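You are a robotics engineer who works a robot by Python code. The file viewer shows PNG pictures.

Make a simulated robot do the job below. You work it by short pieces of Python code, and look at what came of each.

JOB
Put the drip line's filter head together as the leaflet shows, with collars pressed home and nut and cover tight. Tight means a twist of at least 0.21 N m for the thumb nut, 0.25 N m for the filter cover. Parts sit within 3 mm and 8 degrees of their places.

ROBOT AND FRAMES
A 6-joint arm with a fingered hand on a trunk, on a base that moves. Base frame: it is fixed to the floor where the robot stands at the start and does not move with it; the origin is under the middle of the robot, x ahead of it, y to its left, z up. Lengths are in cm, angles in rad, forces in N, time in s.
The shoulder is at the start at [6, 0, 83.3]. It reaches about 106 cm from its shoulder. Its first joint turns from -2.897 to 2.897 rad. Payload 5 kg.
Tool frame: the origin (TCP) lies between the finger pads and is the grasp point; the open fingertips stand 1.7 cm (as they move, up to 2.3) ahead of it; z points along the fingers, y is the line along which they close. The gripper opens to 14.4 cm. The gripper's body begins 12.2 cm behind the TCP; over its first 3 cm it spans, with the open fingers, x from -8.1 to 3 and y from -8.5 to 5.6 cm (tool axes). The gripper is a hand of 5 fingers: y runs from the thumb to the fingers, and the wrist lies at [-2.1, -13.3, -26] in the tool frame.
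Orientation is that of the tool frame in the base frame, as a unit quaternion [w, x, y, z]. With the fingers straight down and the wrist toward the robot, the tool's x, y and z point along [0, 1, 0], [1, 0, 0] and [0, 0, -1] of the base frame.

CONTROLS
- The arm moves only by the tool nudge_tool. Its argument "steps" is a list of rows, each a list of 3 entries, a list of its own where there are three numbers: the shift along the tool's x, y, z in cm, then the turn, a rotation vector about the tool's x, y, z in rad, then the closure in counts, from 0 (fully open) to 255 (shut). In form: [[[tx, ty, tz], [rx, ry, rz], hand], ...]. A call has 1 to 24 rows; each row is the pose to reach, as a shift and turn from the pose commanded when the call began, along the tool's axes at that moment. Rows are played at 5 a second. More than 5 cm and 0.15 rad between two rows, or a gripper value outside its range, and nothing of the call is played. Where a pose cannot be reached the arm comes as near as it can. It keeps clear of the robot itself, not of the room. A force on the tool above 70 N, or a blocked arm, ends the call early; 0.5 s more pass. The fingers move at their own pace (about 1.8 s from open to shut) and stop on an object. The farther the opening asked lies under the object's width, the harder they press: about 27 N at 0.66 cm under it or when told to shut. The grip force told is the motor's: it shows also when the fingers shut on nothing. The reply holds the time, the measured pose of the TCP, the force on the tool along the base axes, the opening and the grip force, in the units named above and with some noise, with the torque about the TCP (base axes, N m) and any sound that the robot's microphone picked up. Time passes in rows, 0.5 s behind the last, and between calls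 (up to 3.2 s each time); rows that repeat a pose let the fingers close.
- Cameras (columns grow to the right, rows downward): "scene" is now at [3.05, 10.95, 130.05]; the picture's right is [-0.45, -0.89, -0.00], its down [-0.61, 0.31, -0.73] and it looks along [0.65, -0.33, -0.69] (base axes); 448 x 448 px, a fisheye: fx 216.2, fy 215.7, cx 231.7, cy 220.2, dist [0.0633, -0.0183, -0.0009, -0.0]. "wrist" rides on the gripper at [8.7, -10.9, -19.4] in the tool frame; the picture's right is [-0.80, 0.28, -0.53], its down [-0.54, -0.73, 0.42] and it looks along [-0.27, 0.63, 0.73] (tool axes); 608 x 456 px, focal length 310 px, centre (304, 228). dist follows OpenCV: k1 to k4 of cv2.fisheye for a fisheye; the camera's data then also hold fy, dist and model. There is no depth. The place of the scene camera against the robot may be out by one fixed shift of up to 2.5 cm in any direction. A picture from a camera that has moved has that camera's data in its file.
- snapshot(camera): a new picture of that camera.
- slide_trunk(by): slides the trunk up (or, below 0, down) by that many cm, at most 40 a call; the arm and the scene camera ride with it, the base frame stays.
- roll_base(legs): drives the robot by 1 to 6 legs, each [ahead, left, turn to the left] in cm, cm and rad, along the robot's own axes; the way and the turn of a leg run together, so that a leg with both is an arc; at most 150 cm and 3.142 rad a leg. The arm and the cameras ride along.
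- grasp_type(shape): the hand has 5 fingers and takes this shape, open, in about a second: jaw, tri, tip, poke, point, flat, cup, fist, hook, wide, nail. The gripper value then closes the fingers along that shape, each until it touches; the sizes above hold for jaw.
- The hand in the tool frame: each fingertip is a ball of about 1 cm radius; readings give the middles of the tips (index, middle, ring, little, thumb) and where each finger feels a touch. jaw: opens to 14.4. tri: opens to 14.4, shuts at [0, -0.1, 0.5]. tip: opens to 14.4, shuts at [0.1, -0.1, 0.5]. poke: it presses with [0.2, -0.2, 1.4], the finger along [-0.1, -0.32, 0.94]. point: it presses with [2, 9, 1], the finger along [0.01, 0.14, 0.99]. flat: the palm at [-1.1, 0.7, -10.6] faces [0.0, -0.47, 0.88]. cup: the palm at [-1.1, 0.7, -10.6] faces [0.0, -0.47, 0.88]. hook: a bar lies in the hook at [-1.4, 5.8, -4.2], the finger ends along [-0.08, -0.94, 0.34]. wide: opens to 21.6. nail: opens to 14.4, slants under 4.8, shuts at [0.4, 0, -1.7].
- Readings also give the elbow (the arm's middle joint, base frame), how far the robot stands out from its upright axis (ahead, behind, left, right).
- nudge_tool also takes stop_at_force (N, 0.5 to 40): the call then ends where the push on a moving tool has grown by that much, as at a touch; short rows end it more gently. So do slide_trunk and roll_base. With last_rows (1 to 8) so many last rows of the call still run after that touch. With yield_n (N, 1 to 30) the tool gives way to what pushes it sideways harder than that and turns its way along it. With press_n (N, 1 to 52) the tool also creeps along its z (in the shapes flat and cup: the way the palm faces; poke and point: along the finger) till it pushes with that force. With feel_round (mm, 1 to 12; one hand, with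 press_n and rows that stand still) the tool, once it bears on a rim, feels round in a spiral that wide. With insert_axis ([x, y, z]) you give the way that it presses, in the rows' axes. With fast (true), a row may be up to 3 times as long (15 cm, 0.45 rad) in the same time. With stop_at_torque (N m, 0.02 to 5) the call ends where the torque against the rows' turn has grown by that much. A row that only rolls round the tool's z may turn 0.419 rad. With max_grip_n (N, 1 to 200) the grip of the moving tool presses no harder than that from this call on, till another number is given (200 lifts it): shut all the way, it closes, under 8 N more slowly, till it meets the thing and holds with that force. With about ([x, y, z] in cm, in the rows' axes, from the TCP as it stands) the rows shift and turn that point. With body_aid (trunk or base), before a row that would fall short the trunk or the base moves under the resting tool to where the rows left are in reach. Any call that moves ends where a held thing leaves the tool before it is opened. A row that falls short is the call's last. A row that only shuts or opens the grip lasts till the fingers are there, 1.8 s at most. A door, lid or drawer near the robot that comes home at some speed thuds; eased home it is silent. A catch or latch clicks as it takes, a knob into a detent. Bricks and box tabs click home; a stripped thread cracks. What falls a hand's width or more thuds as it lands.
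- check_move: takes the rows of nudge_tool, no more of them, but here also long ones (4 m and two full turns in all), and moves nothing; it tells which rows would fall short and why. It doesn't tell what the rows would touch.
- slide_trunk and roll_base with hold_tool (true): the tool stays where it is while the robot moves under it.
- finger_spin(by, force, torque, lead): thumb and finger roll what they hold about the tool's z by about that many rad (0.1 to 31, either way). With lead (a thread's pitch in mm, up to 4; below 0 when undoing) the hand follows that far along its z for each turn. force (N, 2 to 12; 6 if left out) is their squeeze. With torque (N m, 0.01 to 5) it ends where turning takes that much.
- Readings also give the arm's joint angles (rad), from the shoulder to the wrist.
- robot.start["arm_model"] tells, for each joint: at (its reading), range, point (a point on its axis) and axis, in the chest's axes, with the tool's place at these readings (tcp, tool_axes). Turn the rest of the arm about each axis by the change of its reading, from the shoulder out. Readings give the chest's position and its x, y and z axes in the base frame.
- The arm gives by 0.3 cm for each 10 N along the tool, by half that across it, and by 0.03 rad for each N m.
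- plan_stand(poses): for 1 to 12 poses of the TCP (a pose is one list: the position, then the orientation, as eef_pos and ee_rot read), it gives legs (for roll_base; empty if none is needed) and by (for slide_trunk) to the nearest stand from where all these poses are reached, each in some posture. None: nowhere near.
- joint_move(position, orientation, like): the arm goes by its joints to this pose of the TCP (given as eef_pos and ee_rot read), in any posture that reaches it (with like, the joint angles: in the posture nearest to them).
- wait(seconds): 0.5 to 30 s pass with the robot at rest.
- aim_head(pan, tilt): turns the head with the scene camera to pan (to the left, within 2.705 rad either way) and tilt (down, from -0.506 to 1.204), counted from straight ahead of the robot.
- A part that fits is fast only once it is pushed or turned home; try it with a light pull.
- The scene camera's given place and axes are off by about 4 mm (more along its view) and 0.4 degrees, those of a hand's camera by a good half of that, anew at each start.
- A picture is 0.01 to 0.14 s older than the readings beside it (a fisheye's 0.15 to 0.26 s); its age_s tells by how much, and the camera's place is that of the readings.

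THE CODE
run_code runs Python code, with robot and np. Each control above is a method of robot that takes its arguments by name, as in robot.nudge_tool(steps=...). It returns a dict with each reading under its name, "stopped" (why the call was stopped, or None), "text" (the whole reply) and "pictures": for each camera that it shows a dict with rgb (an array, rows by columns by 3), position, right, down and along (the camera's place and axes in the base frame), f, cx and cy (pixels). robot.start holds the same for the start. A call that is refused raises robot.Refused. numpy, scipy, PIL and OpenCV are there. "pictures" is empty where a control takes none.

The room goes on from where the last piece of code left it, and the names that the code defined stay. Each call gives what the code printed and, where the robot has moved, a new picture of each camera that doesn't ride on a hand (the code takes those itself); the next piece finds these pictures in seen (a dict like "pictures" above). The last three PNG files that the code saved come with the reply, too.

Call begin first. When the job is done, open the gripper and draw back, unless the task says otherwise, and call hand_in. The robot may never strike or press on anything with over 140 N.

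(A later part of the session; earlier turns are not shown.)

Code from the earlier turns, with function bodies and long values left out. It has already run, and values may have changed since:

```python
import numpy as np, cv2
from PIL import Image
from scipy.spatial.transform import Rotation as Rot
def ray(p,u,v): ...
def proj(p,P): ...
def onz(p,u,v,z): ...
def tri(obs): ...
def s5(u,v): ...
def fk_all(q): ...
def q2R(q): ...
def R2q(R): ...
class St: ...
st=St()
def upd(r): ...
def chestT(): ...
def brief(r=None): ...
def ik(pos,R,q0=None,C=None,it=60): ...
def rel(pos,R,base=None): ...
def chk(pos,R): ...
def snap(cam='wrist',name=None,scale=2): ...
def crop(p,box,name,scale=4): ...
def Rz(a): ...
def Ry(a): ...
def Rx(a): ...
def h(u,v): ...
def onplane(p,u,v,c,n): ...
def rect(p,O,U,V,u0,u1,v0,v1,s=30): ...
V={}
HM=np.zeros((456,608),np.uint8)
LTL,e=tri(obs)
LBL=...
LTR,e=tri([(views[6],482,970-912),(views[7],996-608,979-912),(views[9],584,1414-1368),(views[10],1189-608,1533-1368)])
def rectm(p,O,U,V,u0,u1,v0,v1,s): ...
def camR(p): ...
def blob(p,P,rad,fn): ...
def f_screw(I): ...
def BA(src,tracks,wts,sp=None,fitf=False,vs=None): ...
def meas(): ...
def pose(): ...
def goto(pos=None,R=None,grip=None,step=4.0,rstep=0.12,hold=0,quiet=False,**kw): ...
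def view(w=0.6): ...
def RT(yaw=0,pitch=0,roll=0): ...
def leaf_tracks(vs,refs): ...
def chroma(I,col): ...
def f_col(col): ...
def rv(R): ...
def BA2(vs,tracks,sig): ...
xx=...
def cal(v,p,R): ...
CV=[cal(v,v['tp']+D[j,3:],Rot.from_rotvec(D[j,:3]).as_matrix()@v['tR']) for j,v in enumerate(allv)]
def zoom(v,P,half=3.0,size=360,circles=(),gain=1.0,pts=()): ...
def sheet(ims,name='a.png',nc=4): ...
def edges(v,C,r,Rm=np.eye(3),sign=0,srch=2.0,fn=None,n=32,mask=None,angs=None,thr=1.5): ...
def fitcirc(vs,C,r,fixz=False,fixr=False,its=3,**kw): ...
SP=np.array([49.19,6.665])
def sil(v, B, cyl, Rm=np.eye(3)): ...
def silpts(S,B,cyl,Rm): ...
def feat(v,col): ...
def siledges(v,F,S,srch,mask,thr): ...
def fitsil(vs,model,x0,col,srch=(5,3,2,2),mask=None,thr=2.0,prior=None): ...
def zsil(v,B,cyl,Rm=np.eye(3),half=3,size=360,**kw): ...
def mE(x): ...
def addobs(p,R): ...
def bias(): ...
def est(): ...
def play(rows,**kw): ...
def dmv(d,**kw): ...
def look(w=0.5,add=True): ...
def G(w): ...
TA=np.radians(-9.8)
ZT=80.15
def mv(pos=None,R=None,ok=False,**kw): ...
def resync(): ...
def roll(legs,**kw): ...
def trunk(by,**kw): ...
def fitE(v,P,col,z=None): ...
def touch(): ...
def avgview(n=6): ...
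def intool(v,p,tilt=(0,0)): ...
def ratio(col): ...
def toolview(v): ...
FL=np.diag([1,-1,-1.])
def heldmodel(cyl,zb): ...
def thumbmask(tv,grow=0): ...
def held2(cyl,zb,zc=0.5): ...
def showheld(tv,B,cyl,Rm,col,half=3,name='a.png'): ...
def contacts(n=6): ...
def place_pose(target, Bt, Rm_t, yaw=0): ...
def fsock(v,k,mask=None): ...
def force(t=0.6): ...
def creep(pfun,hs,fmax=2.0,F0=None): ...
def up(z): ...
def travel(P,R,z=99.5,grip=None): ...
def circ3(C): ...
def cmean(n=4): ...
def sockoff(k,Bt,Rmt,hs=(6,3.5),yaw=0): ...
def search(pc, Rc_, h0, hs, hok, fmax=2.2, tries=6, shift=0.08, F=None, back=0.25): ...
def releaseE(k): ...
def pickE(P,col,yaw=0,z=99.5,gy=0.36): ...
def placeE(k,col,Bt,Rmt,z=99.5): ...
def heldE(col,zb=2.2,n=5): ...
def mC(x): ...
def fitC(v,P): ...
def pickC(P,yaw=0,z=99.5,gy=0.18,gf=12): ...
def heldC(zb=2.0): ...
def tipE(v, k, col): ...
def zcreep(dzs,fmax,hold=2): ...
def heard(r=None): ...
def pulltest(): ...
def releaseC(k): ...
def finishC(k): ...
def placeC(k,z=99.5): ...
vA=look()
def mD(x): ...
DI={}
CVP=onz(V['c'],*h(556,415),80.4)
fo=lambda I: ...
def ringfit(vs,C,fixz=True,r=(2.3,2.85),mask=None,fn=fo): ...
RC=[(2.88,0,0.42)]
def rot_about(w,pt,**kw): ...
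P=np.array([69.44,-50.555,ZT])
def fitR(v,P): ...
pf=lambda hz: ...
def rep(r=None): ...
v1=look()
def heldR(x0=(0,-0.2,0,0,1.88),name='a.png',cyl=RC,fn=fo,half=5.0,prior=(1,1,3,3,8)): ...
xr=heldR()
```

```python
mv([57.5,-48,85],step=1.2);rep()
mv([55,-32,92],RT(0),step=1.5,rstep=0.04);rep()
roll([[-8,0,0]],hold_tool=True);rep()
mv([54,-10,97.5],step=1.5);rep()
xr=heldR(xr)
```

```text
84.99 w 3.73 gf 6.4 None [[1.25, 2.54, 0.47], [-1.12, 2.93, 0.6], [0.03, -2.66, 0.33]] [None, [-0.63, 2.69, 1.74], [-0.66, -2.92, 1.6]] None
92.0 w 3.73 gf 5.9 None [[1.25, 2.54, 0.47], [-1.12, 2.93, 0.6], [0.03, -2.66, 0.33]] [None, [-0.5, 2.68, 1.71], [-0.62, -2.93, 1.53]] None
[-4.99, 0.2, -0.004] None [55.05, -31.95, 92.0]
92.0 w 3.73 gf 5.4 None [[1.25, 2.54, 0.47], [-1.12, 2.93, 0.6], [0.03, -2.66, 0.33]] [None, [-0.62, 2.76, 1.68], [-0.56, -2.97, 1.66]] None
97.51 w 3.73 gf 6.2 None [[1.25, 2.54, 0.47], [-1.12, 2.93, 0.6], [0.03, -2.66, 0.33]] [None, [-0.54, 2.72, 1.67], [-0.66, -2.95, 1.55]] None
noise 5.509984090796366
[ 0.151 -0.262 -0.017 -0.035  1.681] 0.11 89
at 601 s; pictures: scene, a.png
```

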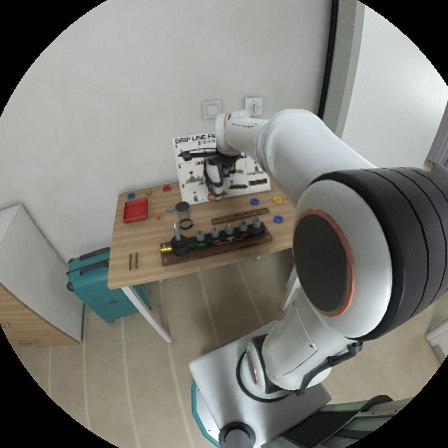

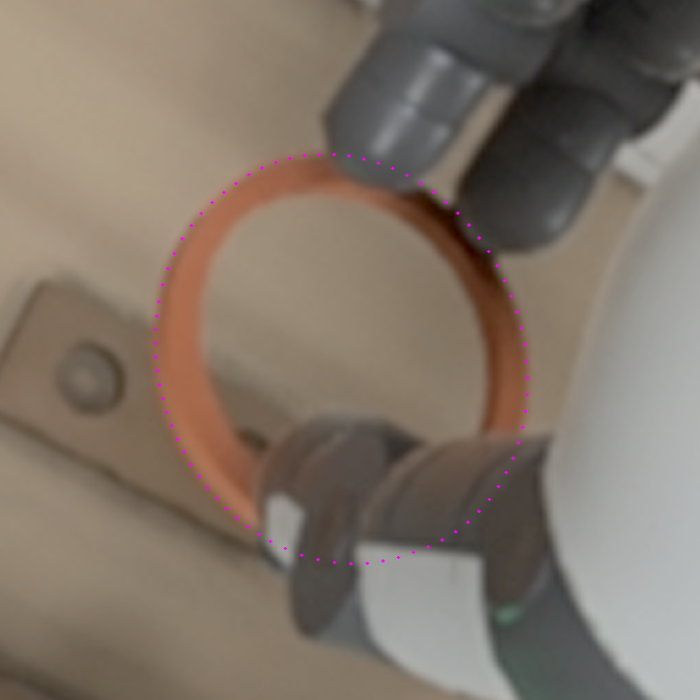

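```python
xr=heldR([0.07,-0.13,0,-0.02,1.88],prior=(1,1,3,3,200))
mv([50,2,99],step=1.5);vB=look()
ZB=86.6;ZS=85.25
def sp(z): return np.r_[SP,z]
cs=[(sp(ZB),2.3),(sp(ZS),3.15),(sp(ZS),2.3),(sp(92.3),0.72),(sp(94.4),0.4)]
sheet([zoom(v,sp(88.5),6,600,gain=2,circles=cs) for v in(vB,vA,CV[17],CV[12],CV[15],CV[21])],'b.png',3)
```

```text
noise 4.247455450919745
[ 0.086 -0.142 -0.037 -0.048  1.88 ] 0.09 89
at 605 s; pictures: scene, a.png, b.png
```

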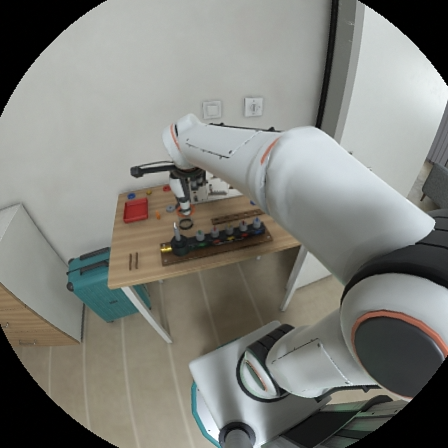

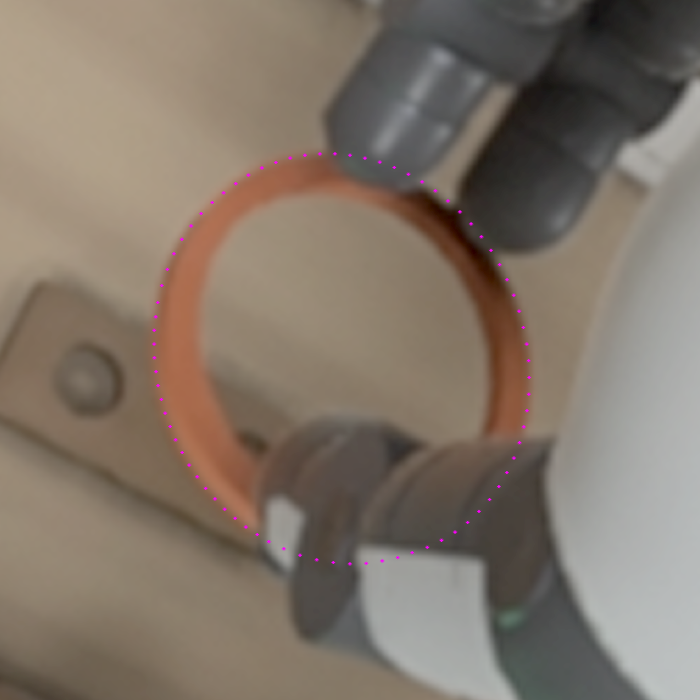

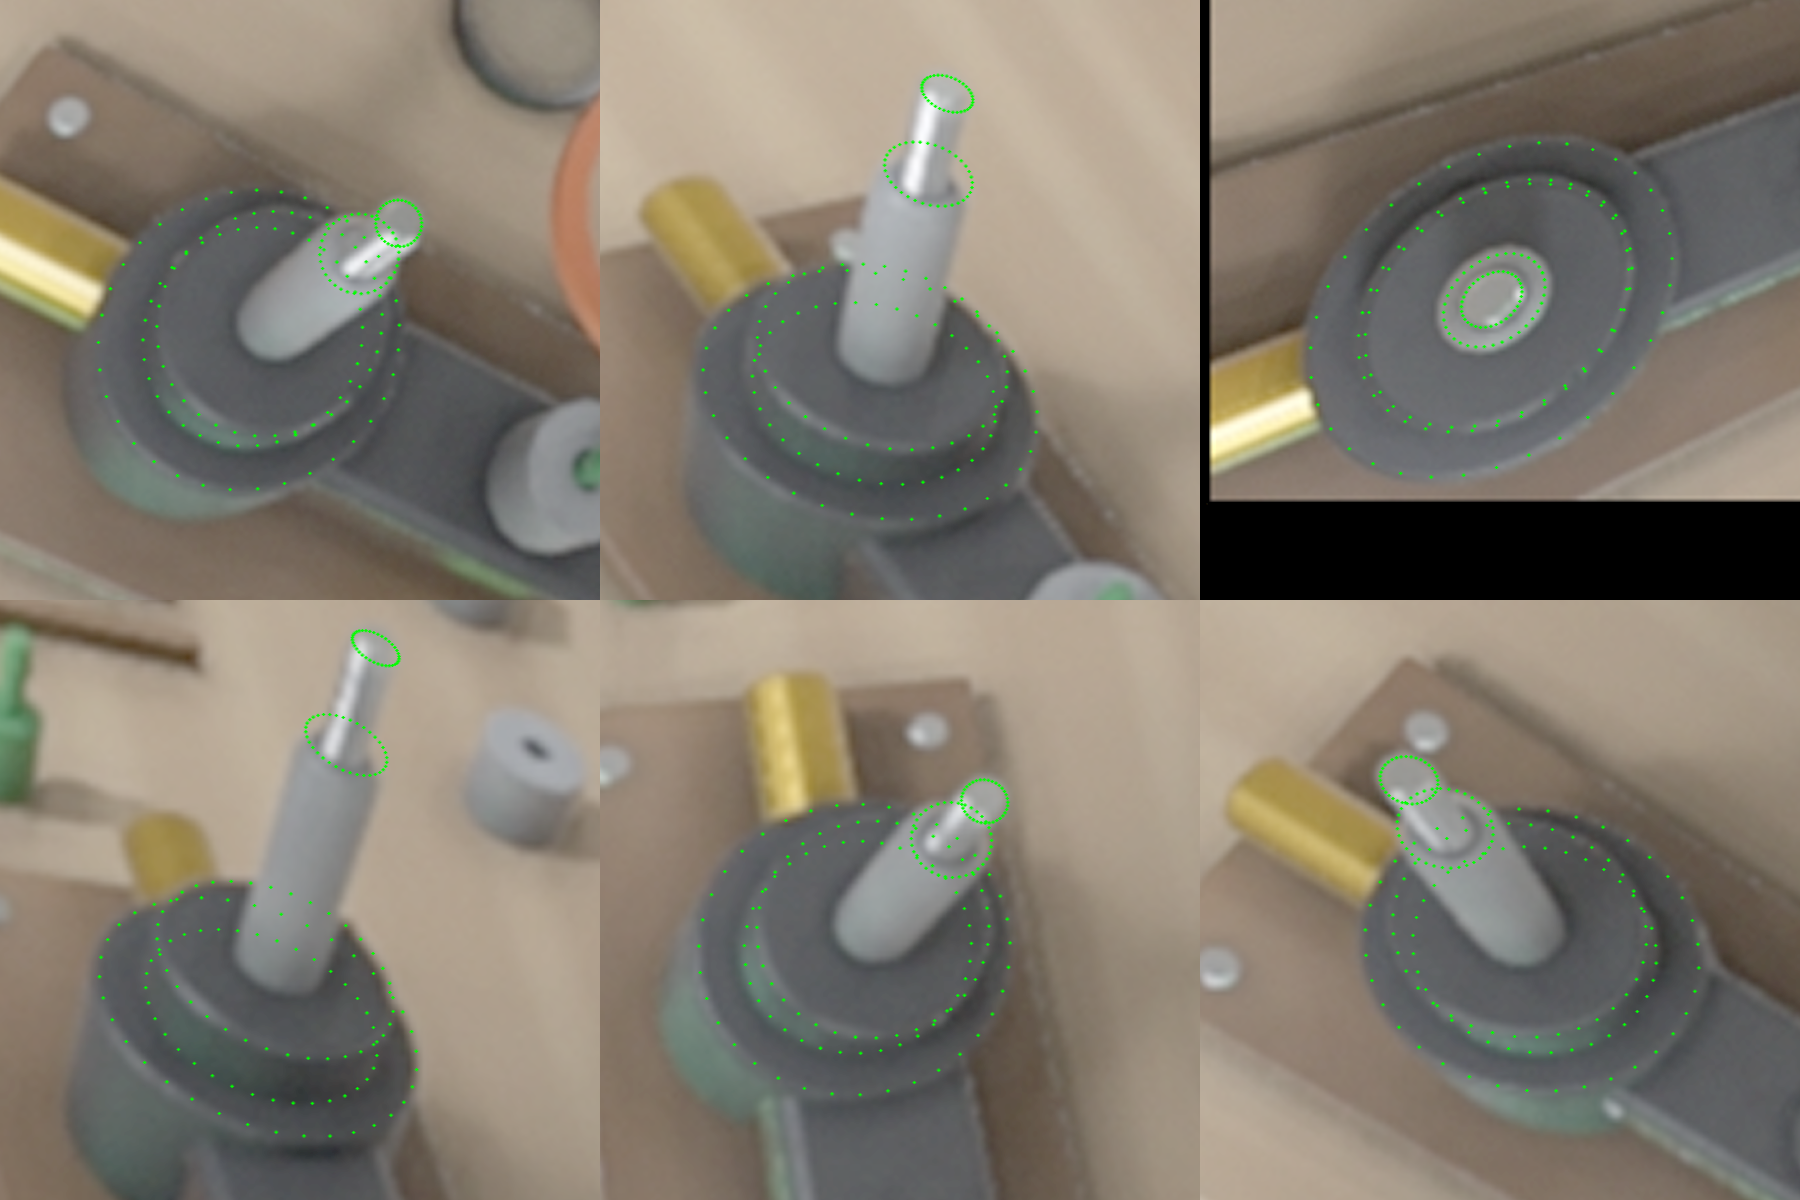

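```python
lum=lambda I:I.mean(2)
def spfit(vs,mask=None,z0=ZB,z1=90.0):
    # lower spindle outline, light on dark
    def one(x): return np.array([x[0],x[1],z0]),[(0.76,0,z1-z0)],np.eye(3)
    return fitsil(vs,one,SP,lum,srch=(3,2,2),mask=mask,thr=8)
print(spfit(CV,HM),[spfit([v],HM)[0]-SP for v in(vA,vB,CV[15],CV[16],CV[1])])
def scroff(v):
    out=[]
    for P_ in xx[-12:].reshape(4,3)[:2]:
        b=blob(v,P_,0.5,f_screw)
        if b is not None: out.append(onz(v,*b,P_[2])[:2]-P_[:2])
    return out
Bt=np.array([0.1,-0.17,1.88]);Rmt=Rot.from_rotvec([-0.015,-0.025,0]).as_matrix()@FL
mv(*place_pose(sp(96),Bt,Rmt),step=1.5)
for z in(93,90.5,88.5):
    mv(*place_pose(sp(z),Bt,Rmt),step=0.8,stop_at_force=3);v=look();rep();print(scroff(v),bias())
sheet([zoom(v,sp(87.5),5.5,800,gain=2,circles=[(sp(ZB),2.3),(v['p']+v['R']@Bt+[0,0,0.42],2.4)])],'b.png',1)
```

```text
(array([49.183,  6.715]), 0.54, 825) [array([-0.034,  0.123]), array([ 0.002, -0.069]), array([-0.009,  0.077]), array([0.01 , 0.009]), array([ 0.004, -0.009])]
94.88 w 3.73 gf 6.7 [-0.01, 0.06, 0.02] [[1.25, 2.54, 0.47], [-1.12, 2.93, 0.6], [0.03, -2.66, 0.33]] [None, [-0.56, 2.71, 1.66], [-0.59, -2.93, 1.64]] None
[array([-0.045, -0.032]), array([ 0.117, -0.006])] [ 0.011  0.078  0.046  0.    -0.002 -0.003]
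92.38 w 3.73 gf 6.4 [0.27, 0.07, -0.23] [[1.25, 2.54, 0.47], [-1.12, 2.93, 0.6], [0.03, -2.66, 0.33]] [None, [-0.64, 2.7, 1.76], [-0.56, -2.8, 1.59]] None
[array([-0.054,  0.083]), array([0.06 , 0.068])] [ 0.015  0.09   0.051  0.001 -0.002 -0.003]
90.37 w 3.73 gf 6.3 [-0.16, -0.02, 0.06] [[1.25, 2.54, 0.47], [-1.12, 2.93, 0.6], [0.03, -2.66, 0.33]] [None, [-0.59, 2.7, 1.68], [-0.56, -2.89, 1.65]] None
[array([-0.1  ,  0.044]), array([0.03 , 0.043])] [ 0.04   0.106  0.045  0.001 -0.002 -0.004]
at 611 s; pictures: scene, b.png
```

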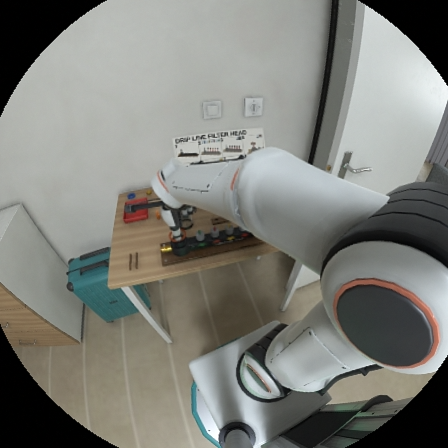

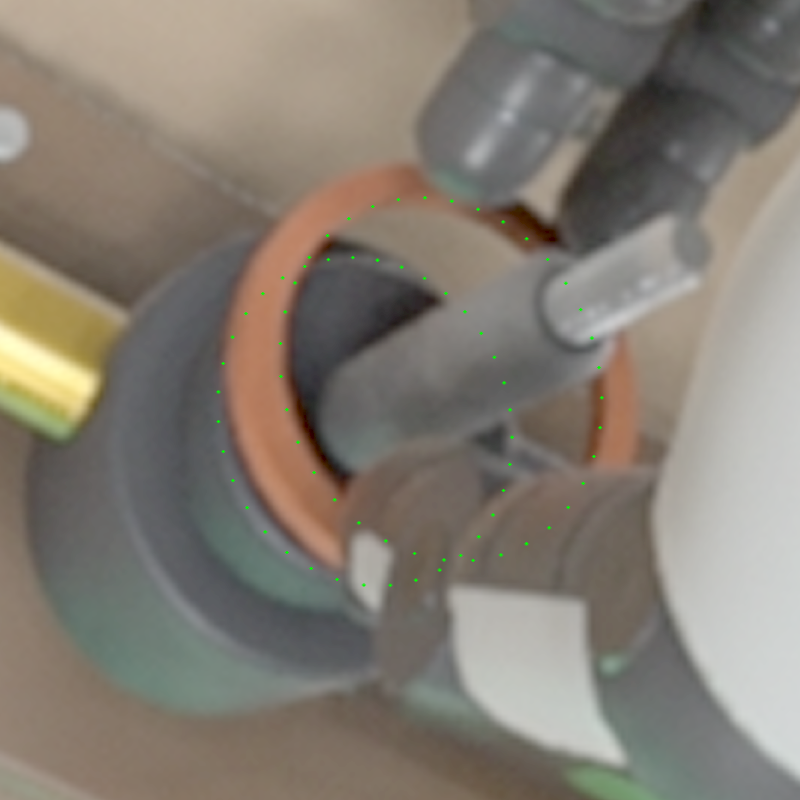

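```python
off=np.array([-0.01,0.04,0])
pc,Rc_=place_pose(sp(ZB)+off,Bt,Rmt)
mv(pc+[0,0,0.6],Rc_,step=0.5)
F0=force()
for hz in[0.3,0.15,0.05,-0.05,-0.15,-0.25,-0.33,-0.41,-0.5]:
    r=mv(pc+[0,0,hz],Rc_,hold=3);print(hz,end=' ');rep()
    if np.linalg.norm(np.array(r['mean force'])-F0)>1.3: break
v=look();sheet([zoom(v,sp(87),5,800,gain=2,circles=[(sp(ZB),2.3)])],'b.png',1)
```

```text
0.3 88.78 w 3.73 gf 6.3 [-0.38, -0.12, -0.05] [[1.25, 2.54, 0.47], [-1.12, 2.93, 0.6], [0.03, -2.66, 0.33]] [None, [-0.58, 2.75, 1.64], [-0.6, -2.86, 1.62]] None
0.15 88.63 w 3.73 gf 6.0 [-0.02, 0.12, -0.13] [[1.25, 2.54, 0.47], [-1.12, 2.93, 0.6], [0.03, -2.66, 0.33]] [None, [-0.59, 2.71, 1.68], [-0.63, -2.89, 1.67]] None
0.05 88.52 w 3.73 gf 6.2 [-0.24, -0.1, 0.07] [[1.25, 2.54, 0.47], [-1.12, 2.93, 0.6], [0.03, -2.66, 0.33]] [None, [-0.64, 2.71, 1.7], [-0.59, -2.88, 1.58]] None
-0.05 88.41 w 3.73 gf 6.2 [-0.4, -0.02, -0.14] [[1.25, 2.54, 0.47], [-1.12, 2.93, 0.6], [0.03, -2.66, 0.33]] [None, [-0.63, 2.67, 1.72], [-0.61, -2.95, 1.62]] None
-0.15 88.31 w 3.73 gf 6.0 [-0.11, -0.25, -0.05] [[1.25, 2.54, 0.47], [-1.12, 2.93, 0.6], [0.03, -2.66, 0.33]] [None, [-0.61, 2.78, 1.72], [-0.65, -2.94, 1.59]] None
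-0.25 88.23 w 3.73 gf 6.0 [0.19, -0.17, -0.29] [[1.25, 2.54, 0.47], [-1.12, 2.93, 0.6], [0.03, -2.66, 0.33]] [None, [-0.61, 2.77, 1.68], [-0.6, -2.94, 1.65]] None
-0.33 88.15 w 3.73 gf 6.4 [-0.33, 0.36, 0.14] [[1.25, 2.54, 0.47], [-1.12, 2.93, 0.6], [0.03, -2.66, 0.33]] [None, [-0.58, 2.66, 1.74], [-0.58, -2.92, 1.52]] None
-0.41 88.06 w 3.73 gf 6.2 [-0.08, -0.24, -0.13] [[1.25, 2.54, 0.47], [-1.12, 2.93, 0.6], [0.03, -2.66, 0.33]] [None, [-0.57, 2.72, 1.75], [-0.53, -2.89, 1.58]] None
-0.5 87.98 w 3.73 gf 5.8 [-0.04, 0.02, 0.08] [[1.25, 2.54, 0.47], [-1.12, 2.93, 0.6], [0.09, -2.76, 0.4]] [None, [-0.62, 2.7, 1.62], [-0.6, -2.85, 1.55]] None
at 622 s; pictures: scene, b.png
```

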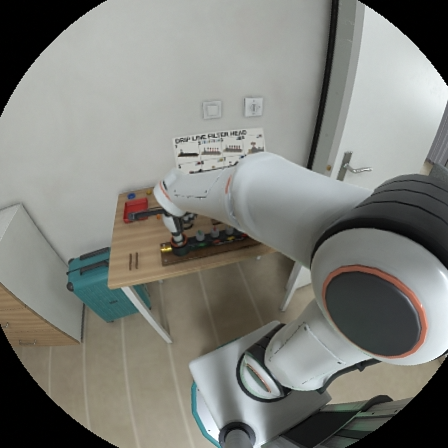

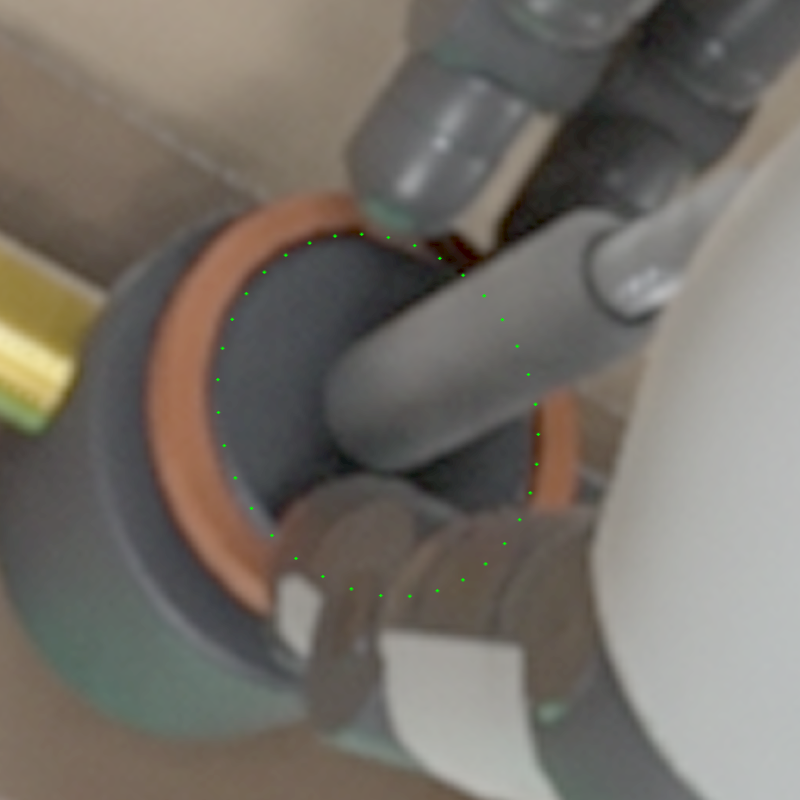

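```python
r=mv(pc+[0,0,-0.56],Rc_,hold=3);rep()
r=play([[[0,0,0],[0,0,0],G(5.5)]]*3);rep();print(heard())
v1=look();mv(est()[0]+[0,0,10],step=1.5);v2=look()
mv([46,-3,100],RT(40));v3=look()
mdR=lambda x:(np.array(x[:3]),RC,Rot.from_rotvec([x[3],x[4],0]).as_matrix())
sheet([zoom(v,sp(86),5,600,gain=1.6,circles=[(sp(ZS+0.42),2.88)]) for v in(v1,v2,v3)],'b.png',3)
```

```text
87.92 w 3.73 gf 6.0 [-0.19, 0.16, 1.54] [[1.25, 2.54, 0.47], [-1.12, 2.93, 0.6], [0.12, -2.69, 0.45]] [[0.76, 2.68, 1.62], [-0.56, 2.62, 1.71], [-0.45, -2.78, 1.52]] None
87.93 w 5.49 gf 0.0 [0.0, 0.24, 0.07] [[1.21, 3.74, 0.49], [-1.26, 3.7, 0.49], [-0.04, -3.95, 0.34]] None None
[]
at 629 s; pictures: scene, b.png
```

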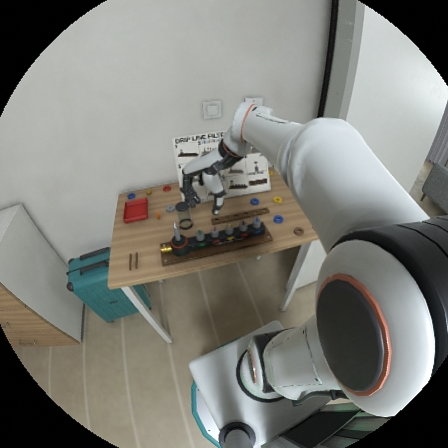

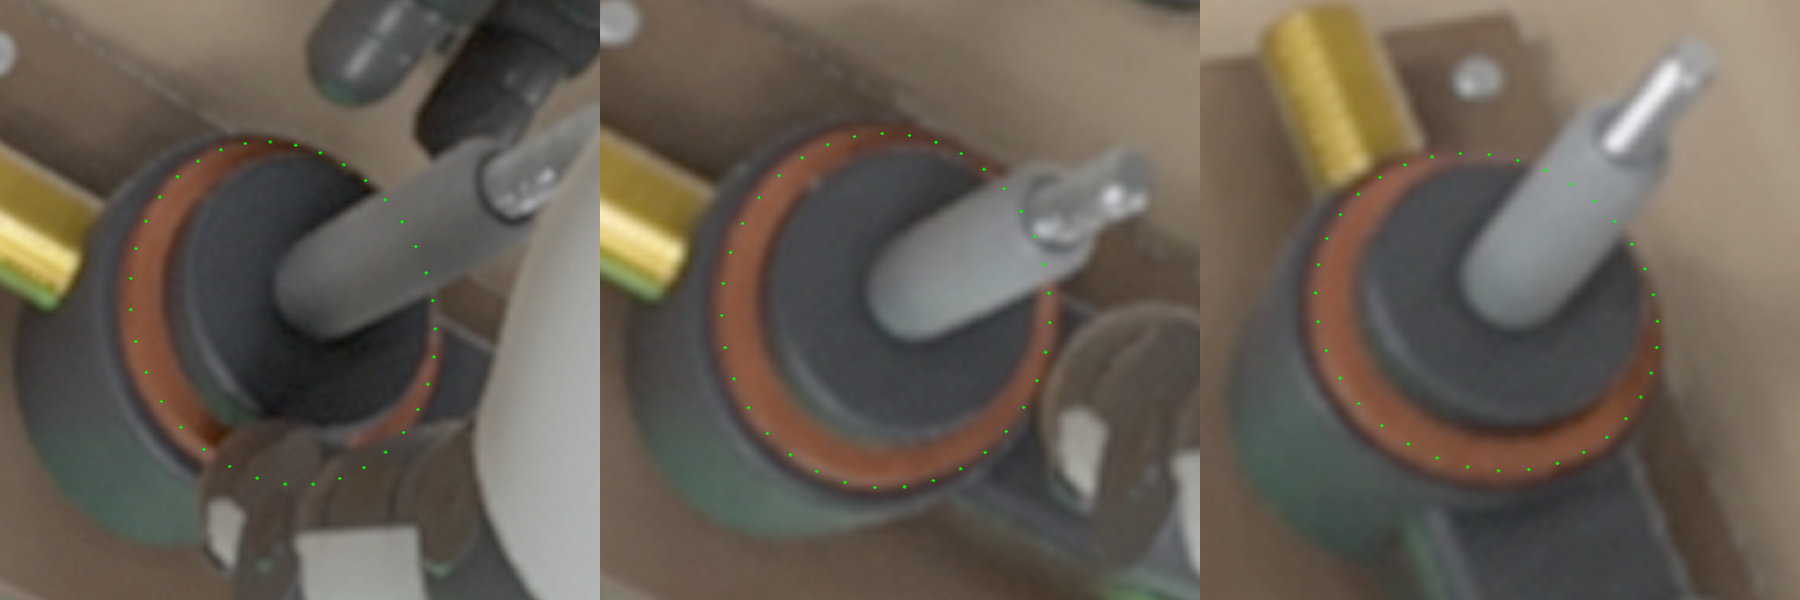

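```python
UU=np.array([np.cos(TA),np.sin(TA),0]);WW=np.array([-np.sin(TA),np.cos(TA),0])
def uw(P): P=np.r_[P,0][:3] if len(P)==2 else np.array(P);return np.array([P@UU,P@WW,P[2]])
def xy(u,w,z): return u*UU+w*WW+np.array([0,0,z])
for a,b,c in zip([(487,30),(522,66),(475,107),(441,74)],[(435,44),(470,76),(432,119),(397,84)],[(500,21),(539,55),(489,99),(454,66)]):
    X,e=tri([(CV[1],*a),(CV[4],*b),(CV[16],*c)]);print(uw(X),e)
print('BL corner',uw(onz(CV[1],738-608,37,80.1)),uw(onz(CV[0],194,75,80.1)))
print('leaf',uw(LTL),uw(LBL),uw(LTR),'back foot',uw(onz(CV[8],1258-1216,1025-912,80.1)),uw(onz(CV[17],57,991-912,80.1)))
for k in DI: print(k,uw(DI[k][0][:2]))
print('nut',uw([91.309,11.067]),'plate',uw([74.337,4.147]),'cover',uw(CVP),'spindle',uw(SP))
print('tray',[uw(onz(V['c'],*h(*a),82.3)) for a in[(419,66),(518,143),(448,235),(340,148)]],'orange',uw(onz(V['c'],*h(489,282),81)))
travel(xy(72,24,97),RT(0),99,grip=G(5));vT=look();Image.fromarray(vT['rgb']).resize((1216,912)).save('a.png')
```

```text
[ 94.334  -4.929 118.746] [0.18187158730012853, 0.06628449583471022, 0.23368384219421298]
[ 94.109 -12.615 119.226] [0.14161976647748947, 0.0751293712508789, 0.0994980459210113]
[ 94.297 -13.452 111.373] [0.17232895253973576, 0.28433111780612685, 0.1275848666366678]
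[ 93.723  -4.984 111.228] [0.09317853931432084, 0.026225727227066415, 0.07278934069445274]
BL corner [93.241 42.373 80.1  ] [93.221 42.422 80.1  ]
leaf [ 87.614  10.325 106.67 ] [72.646 10.26  80.6  ] [ 86.733 -30.62  106.927] back foot [91.696 10.514 80.1  ] [91.406 10.403 80.1  ]
blueA [ 65.757 -20.39    0.   ]
blueB [ 52.075 -25.413   0.   ]
blueC [88.478 35.439  0.   ]
yelA [ 63.815 -30.914   0.   ]
yelB [ 86.511 -37.029   0.   ]
red [88.627 17.127  0.   ]
nut [88.093 26.447  0.   ] plate [72.546 16.739  0.   ] cover [61.276 10.932 80.4  ] spindle [47.338 14.94   0.   ]
tray [array([81.539, 37.153, 82.3  ]), array([81.635, 26.808, 82.3  ]), array([68.864, 26.832, 82.3  ]), array([69.619, 37.244, 82.3  ])] orange [68.219 22.008 81.   ]
at 632 s; pictures: scene, a.png
```

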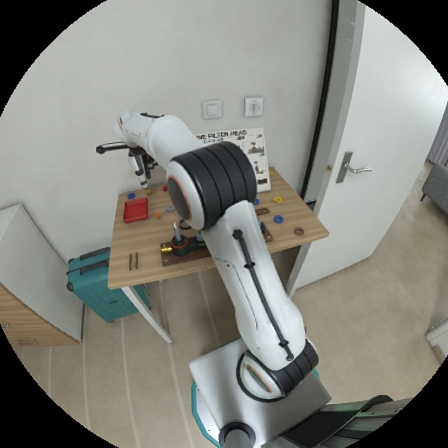

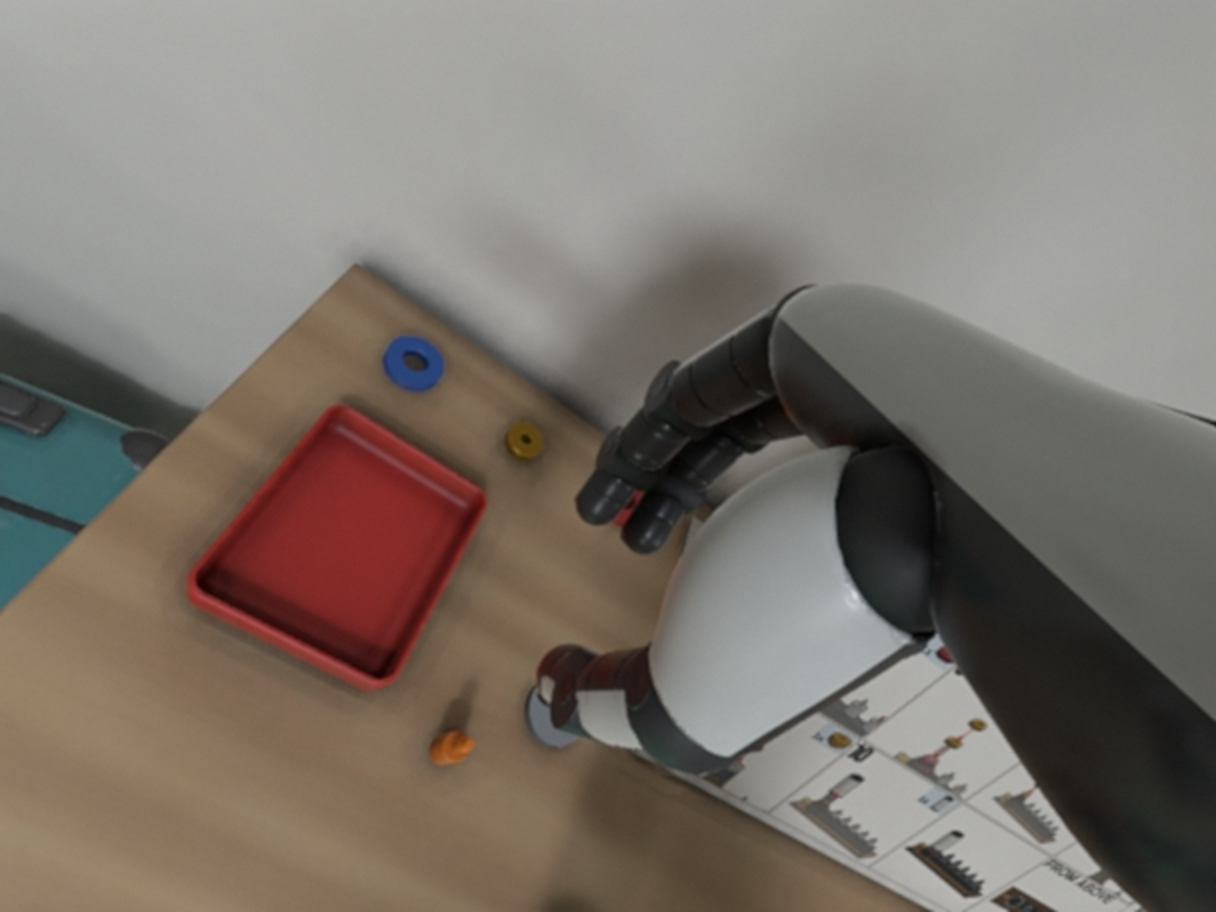

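```python
mv(xy(66,24,97),grip=G(4.8))
def ahead(): 
    return st.r['stands out'][0]-(est()[0][0]-st.r['robot x, y, heading'][0])
for yw in(0,-20,-40,-55,-62,-70):
    mv(R=RT(yw+9.8),hold=1);print(yw,round(ahead(),1),st.r['stands out'],st.r['joint angles'])
mv(R=RT(-60+9.8));r=upd(robot.grasp_type(shape='point'));st.grip=0;r=upd(robot.wait(seconds=1));print(round(ahead(),1));print(r['text'])
vT=look();Image.fromarray(vT['rgb']).resize((1216,912)).save('a.png')
```

```text
0 8.6 [82.7, 31.9, 31.9, 31.9] [-0.183, 0.311, 0.0, 1.466, -0.389, 0.855, 0.047]
-20 8.1 [82.2, 31.9, 31.9, 31.9] [-0.267, 0.342, 0.0, 1.421, -0.745, 1.03, 0.553]
-40 7.0 [81.1, 31.9, 31.9, 31.9] [-0.332, 0.431, 0.0, 1.297, -0.986, 1.328, 0.85]
-55 6.3 [80.4, 31.9, 31.9, 31.9] [-0.361, 0.525, 0.0, 1.159, -1.114, 1.578, 0.974]
-62 5.8 [79.9, 31.9, 31.9, 31.9] [-0.368, 0.586, 0.0, 1.065, -1.173, 1.723, 0.995]
-70 5.6 [79.7, 31.9, 31.9, 31.9] [-0.375, 0.653, 0.0, 0.958, -1.246, 1.88, 1.016]
7.7
time: 643.1
eef_pos: [69.18, 12.37, 96.96]
ee_rot: [0.002, 0.966, 0.258, 0.001]
ft_force: [-0.3, -0.7, -0.2]
mean force: [0.13, 0.08, -0.17]
ft_torque: [-0.01, -0.04, 0.05]
gripper_width: 13.63
grasp_force: 0.1
shape: point
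fingertips: [[1.97, 8.84, 0.07], [-1.46, -0.97, -8.19], [-3.57, -1.32, -8.91], [-5.19, -1.35, -9.45], [2.54, 4.45, -3.77]]
joint angles: [-0.368, 0.571, 0.0, 1.091, -1.161, 1.684, 0.991]
elbow: [21.89, 7.94, 122.65]
trunk travel left (down, up): [-36.2, 22.8]
robot x, y, heading: [-4.99, 0.2, -0.004]
stands out: [81.8, 31.9, 31.9, 31.9]
chest position: [-4.72, 0.15, 95.14]
chest axes: [[1.0, -0.0001, -0.0014], [0.0001, 1.0, -0.001], [0.0014, 0.001, 1.0]]
head pan, tilt: [-0.471, 0.756]
at 644 s; pictures: scene, a.png
```

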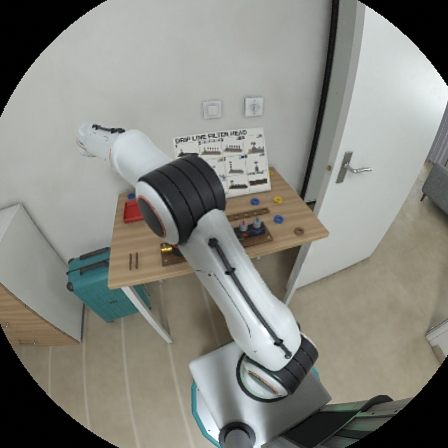

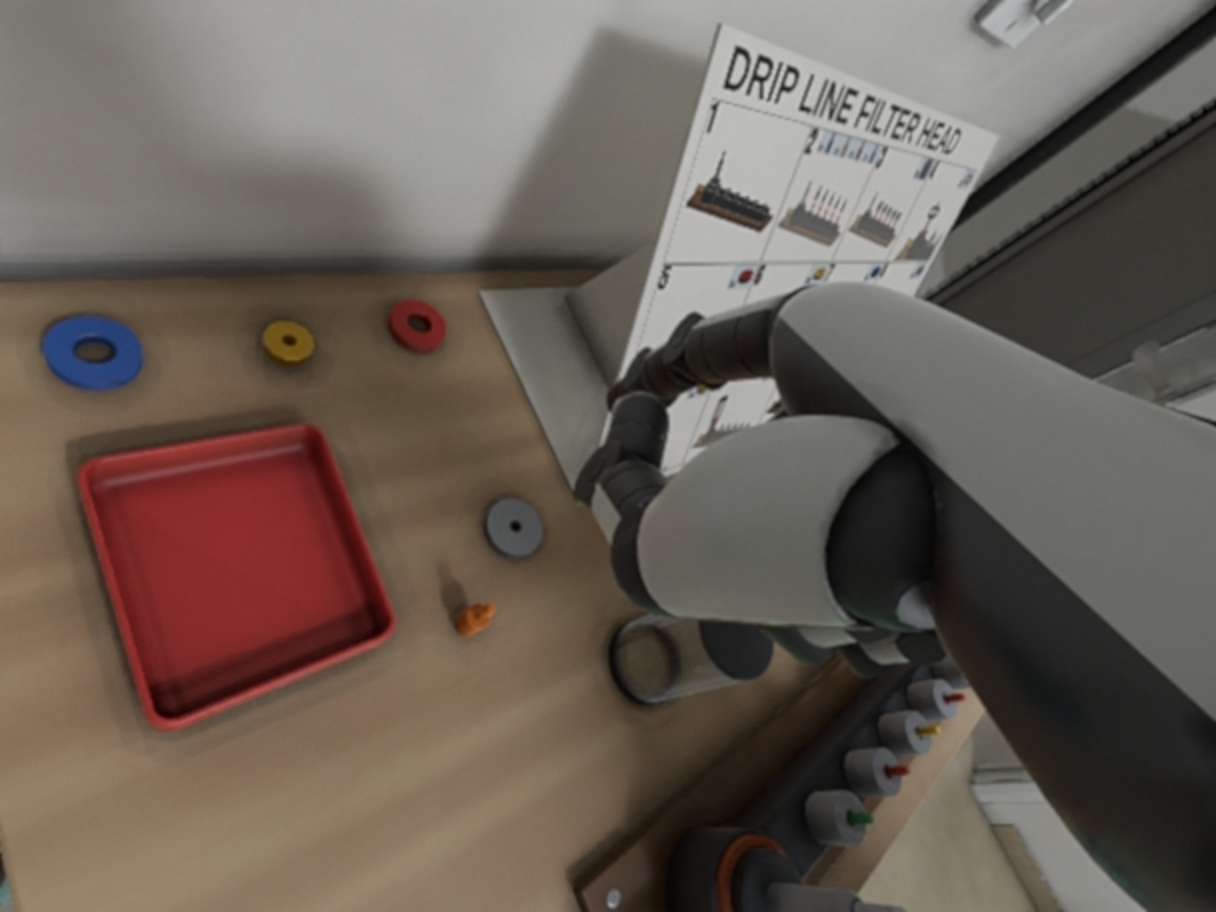

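```python
print(robot.wait(seconds=0.5)['fingertips'])
roll([[10,0,0]],hold_tool=True)
DC=[(1.96,0,0.8)]
def fitD(v,P,col,mask=None,cyl=DC,z=None): 
    z=ZT if z is None else z
    return fitsil([v],lambda x:(np.r_[x,z],cyl,np.eye(3)),np.array(P[:2]),col,srch=(5,3,2,2),mask=mask)
R=RT(-60);FT=np.array([1.97,8.84,0.07]);PR=np.array([90.25,1.79,ZT])
for P_ in(PR+[0,0,1.3],xy(81.5,21.8,81.4)): print(ik(P_-R@FT,R))
mv(xy(80,21,92)-R@FT,R)
mv(PR+[0,0,6]-R@FT,R,step=1.5,stop_at_force=4);v=look();x,m,n=fitD(v,PR,'red');print(x,m,n,st.r['fingertips'],st.r['stands out'])
print(fitcirc([v],np.r_[x,ZT+0.8],0.82,fixz=True,sign=1,fn=lambda I:I[...,0]-I[...,1]))
Image.fromarray(v['rgb']).resize((1216,912)).save('a.png')
```

```text
[[1.97, 8.84, 0.07], [-1.46, -0.97, -8.19], [-3.57, -1.32, -8.91], [-5.19, -1.35, -9.45], [2.54, 4.45, -3.77]]
[4.78, 0.17, -0.004] None [69.1, 12.34, 96.99]
(array([-0.302,  0.896,  0.   ,  0.933, -1.138,  1.592,  1.217]), 0.002031131376118155)
(array([-0.413,  0.756,  0.   ,  1.172, -1.133,  1.575,  1.374]), 0.009678484361134089)
[90.302  1.759] 0.17 49 [[1.97, 8.84, 0.07], [-1.46, -0.97, -8.19], [-3.57, -1.32, -8.91], [-5.19, -1.35, -9.45], [2.54, 4.45, -3.77]] [86.8, 31.9, 31.9, 31.9]
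(array([90.29 ,  1.821, 80.95 ,  0.809]), np.float64(0.1431066100655689), 34)
at 653 s; pictures: scene, a.png
```

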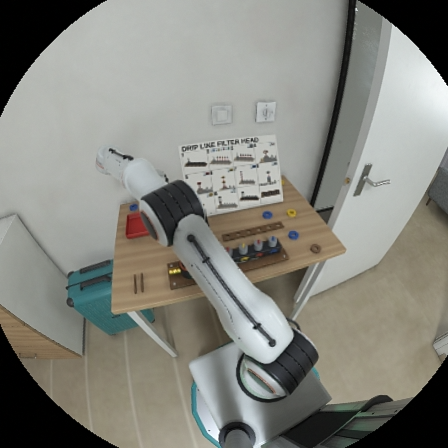

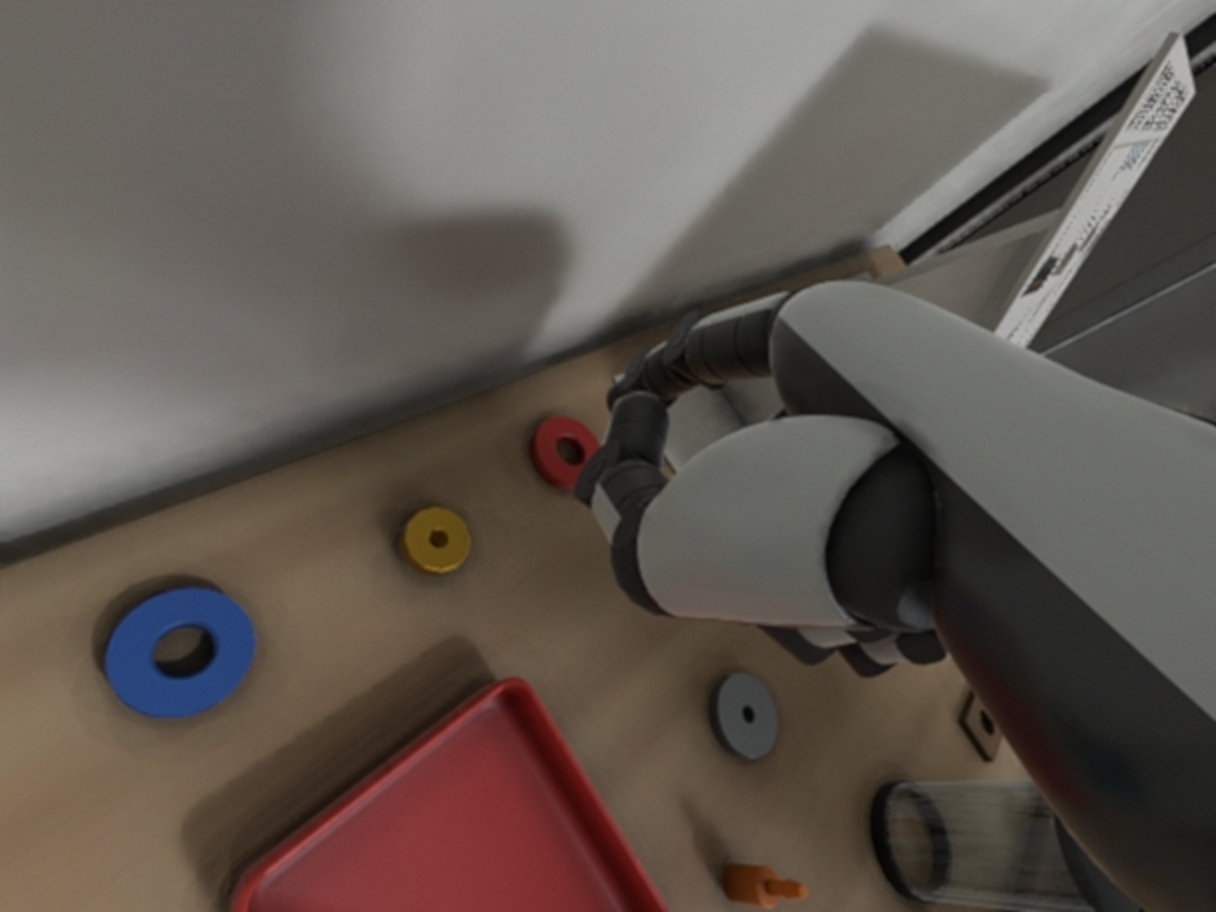

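```python
PR[:2]=[90.29,1.8]
mv(PR+[0,0,2.6]-R@FT,R,step=1,stop_at_force=3)
hz,F=creep(lambda hz:(PR+[0,0,hz]-R@FT,R),[2.1,1.9,1.7,1.55,1.4,1.3,1.2],fmax=1.2);print(touch())
hz=(hz or 1.2)+0.06
mv(PR+[0,0,hz]-R@FT,R);v1=look()
for u_,w_ in((87,17.6),(84.5,19.5),(81.5,21.8)):
    r=mv(xy(u_,w_,ZT+hz)-R@FT,R,step=0.5,hold=2,stop_at_force=5);print(r.get('mean force'),r.get('touch'))
mv(est()[0]+[0,0,6],step=1);v=look()
x,m,n=fitD(v,xy(81.7,21.7,0),'red');print(x,m,n,uw(x));PR[:2]=x
Image.fromarray(v['rgb']).resize((1216,912)).save('a.png')
```

```text
2.1 [ 0.09 -0.22 -0.09] 13.63 0.0 []
1.9 [ 0.38 -0.05 -0.12] 13.63 0.1 []
1.7 [ 0.2   0.27 -0.28] 13.63 0.1 []
1.55 [ 0.33  0.03 -0.08] 13.63 0.0 []
1.4 [ 0.11 -0.11  0.51] 13.63 0.1 []
1.3 [0.16 0.55 1.83] 13.63 0.0 []
['touch: [[2.36, 9.7, 0.83], -, -, -, -]']
[0.05, -0.05, 1.07] [[1.58, 9.68, 0.79], None, None, None, None]
[0.23, 0.12, 0.61] [[1.49, 9.47, 0.84], None, None, None, None]
[0.0, 0.22, 0.6] [[1.55, 9.76, 0.78], None, None, None, None]
[84.17   7.346] 0.15 51 [81.691 21.566  0.   ]
at 669 s; pictures: scene, a.png
```

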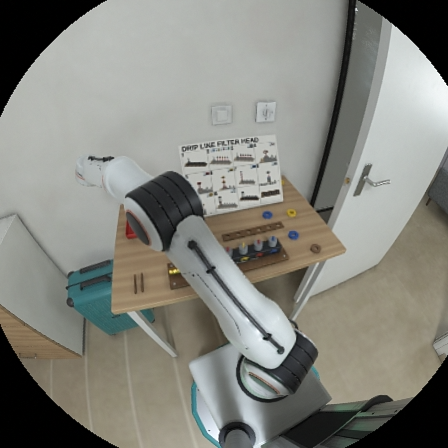

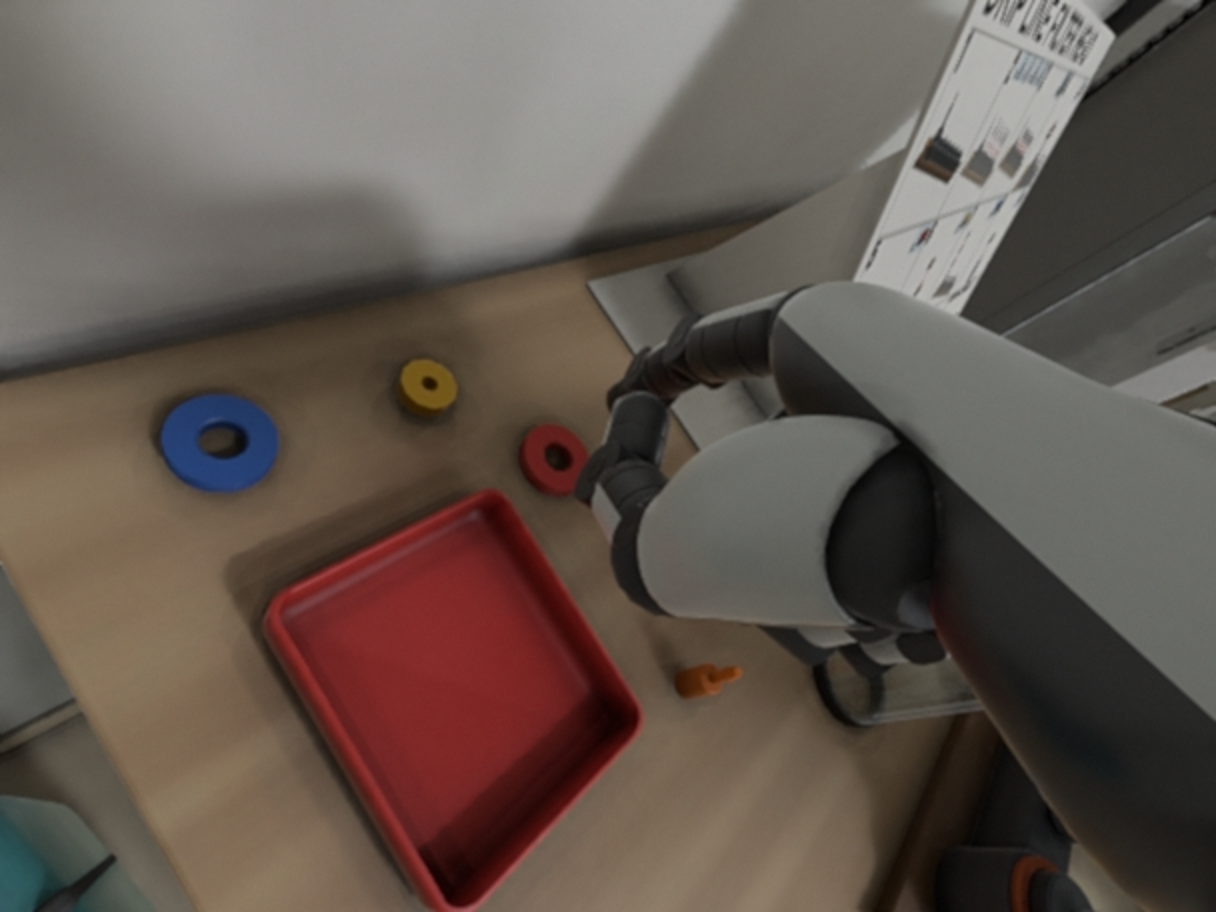

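```python
def shape(s,g=None):
    upd(robot.grasp_type(shape=s));st.grip=0
    if g is not None: play([[[0,0,0],[0,0,0],g]]*2)
up(94);shape('tri',G(5))
def fmask(v,g=2):
    tv=toolview(v);m=thumbmask(tv,g)
    for t in tv['tips'][:2]:
        u=proj(tv,t);cv2.circle(m,tuple(u.astype(int)),14,1,-1)
    return m
def downtouch(pf,hs,f=0.9):
    F0=force()
    for hz in hs:
        r=mv(*pf(hz),hold=3,step=0.4);dF=np.array(r['mean force'])-F0
        if dF[2]>f or np.linalg.norm(dF)>2.5: print('touch at',hz,dF,r.get('touch'));return hz
    print('no touch');return hz
def pickD(P,col,yaw=0,z=99.5,gy=0.0,gf=4,cyl=DC,w0=5.0):
    R=RT(yaw);P=np.array([P[0],P[1],ZT])
    travel(P-gy*R[:,1]+[0,0,7],R,z,grip=G(w0))
    for hz in(4.5,2.2):
        mv(P-gy*R[:,1]+[0,0,hz],R,step=1.0,stop_at_force=4);v0=look();x,m,n=fitD(v0,P,col,fmask(v0),cyl);print(x,m,n)
        if np.linalg.norm(x-P[:2])>0.8: raise RuntimeError('fit off')
        P[:2]=x
    hz=downtouch(lambda hz:(P-gy*R[:,1]+[0,0,hz],R),[1.85,1.72,1.64,1.56,1.48,1.4,1.32])
    play([[[0,0,0],[0,0,0],255]]*3,max_grip_n=gf);rep()
    for dz in(0.15,0.35,1.0):
        r=dmv([0,0,dz],quiet=True,hold=3,step=0.2);rep()
        if r['stopped']: raise RuntimeError('lost')
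pickD(PR,'red',yaw=-10,z=92)
xd=heldR([0,0,0,0,1.62],cyl=DC,fn='red',half=4,prior=(1,1,3,3,30))
```

```text
[84.246  7.378] 0.23 88
[84.208  7.396] 0.21 88
touch at 1.56 [ 0.03 -0.75  2.22] [[1.83, 3.58, 1.63], [-1.83, 3.34, 1.73], None, None, [0.6, -4.14, 1.7]]
81.71 w 2.89 gf 3.7 [0.06, -0.03, 2.94] [[1.29, 2.25, 0.62], [-1.18, 2.38, 0.62], [0.02, -3.03, 0.4]] [[0.81, 2.08, 1.53], [-0.97, 1.78, 1.02], [0.07, -2.1, 0.92]] None
81.86 w 2.89 gf 4.2 [0.34, -0.14, -0.05] [[1.18, 2.29, 0.57], [-1.15, 2.28, 0.6], [-0.07, -2.96, 0.37]] [[0.83, 1.63, 0.9], [-0.86, 1.58, 0.85], [0.07, -2.16, 0.92]] None
82.21 w 2.48 gf 3.8 [0.27, 0.03, 2.34] [[1.23, 1.98, 0.46], [-1.21, 2.08, 0.54], [0.03, -2.41, 0.39]] [[0.83, 1.33, 0.78], [-0.79, 1.28, 0.81], [-0.02, -2.21, 1.35]] None
83.2 w 2.2 gf 4.1 [0.2, -0.04, -0.03] [[1.21, 1.8, 0.53], [-1.16, 1.77, 0.53], [-0.04, -2.35, 0.45]] [[0.68, 1.2, 0.82], [-0.68, 1.23, 1.01], [-0.48, -2.36, 1.62]] None
noise 2.056068164631004
[ 0.12  -0.579 -0.27  -0.007  1.619] 0.08 47
at 690 s; pictures: scene, a.png
```

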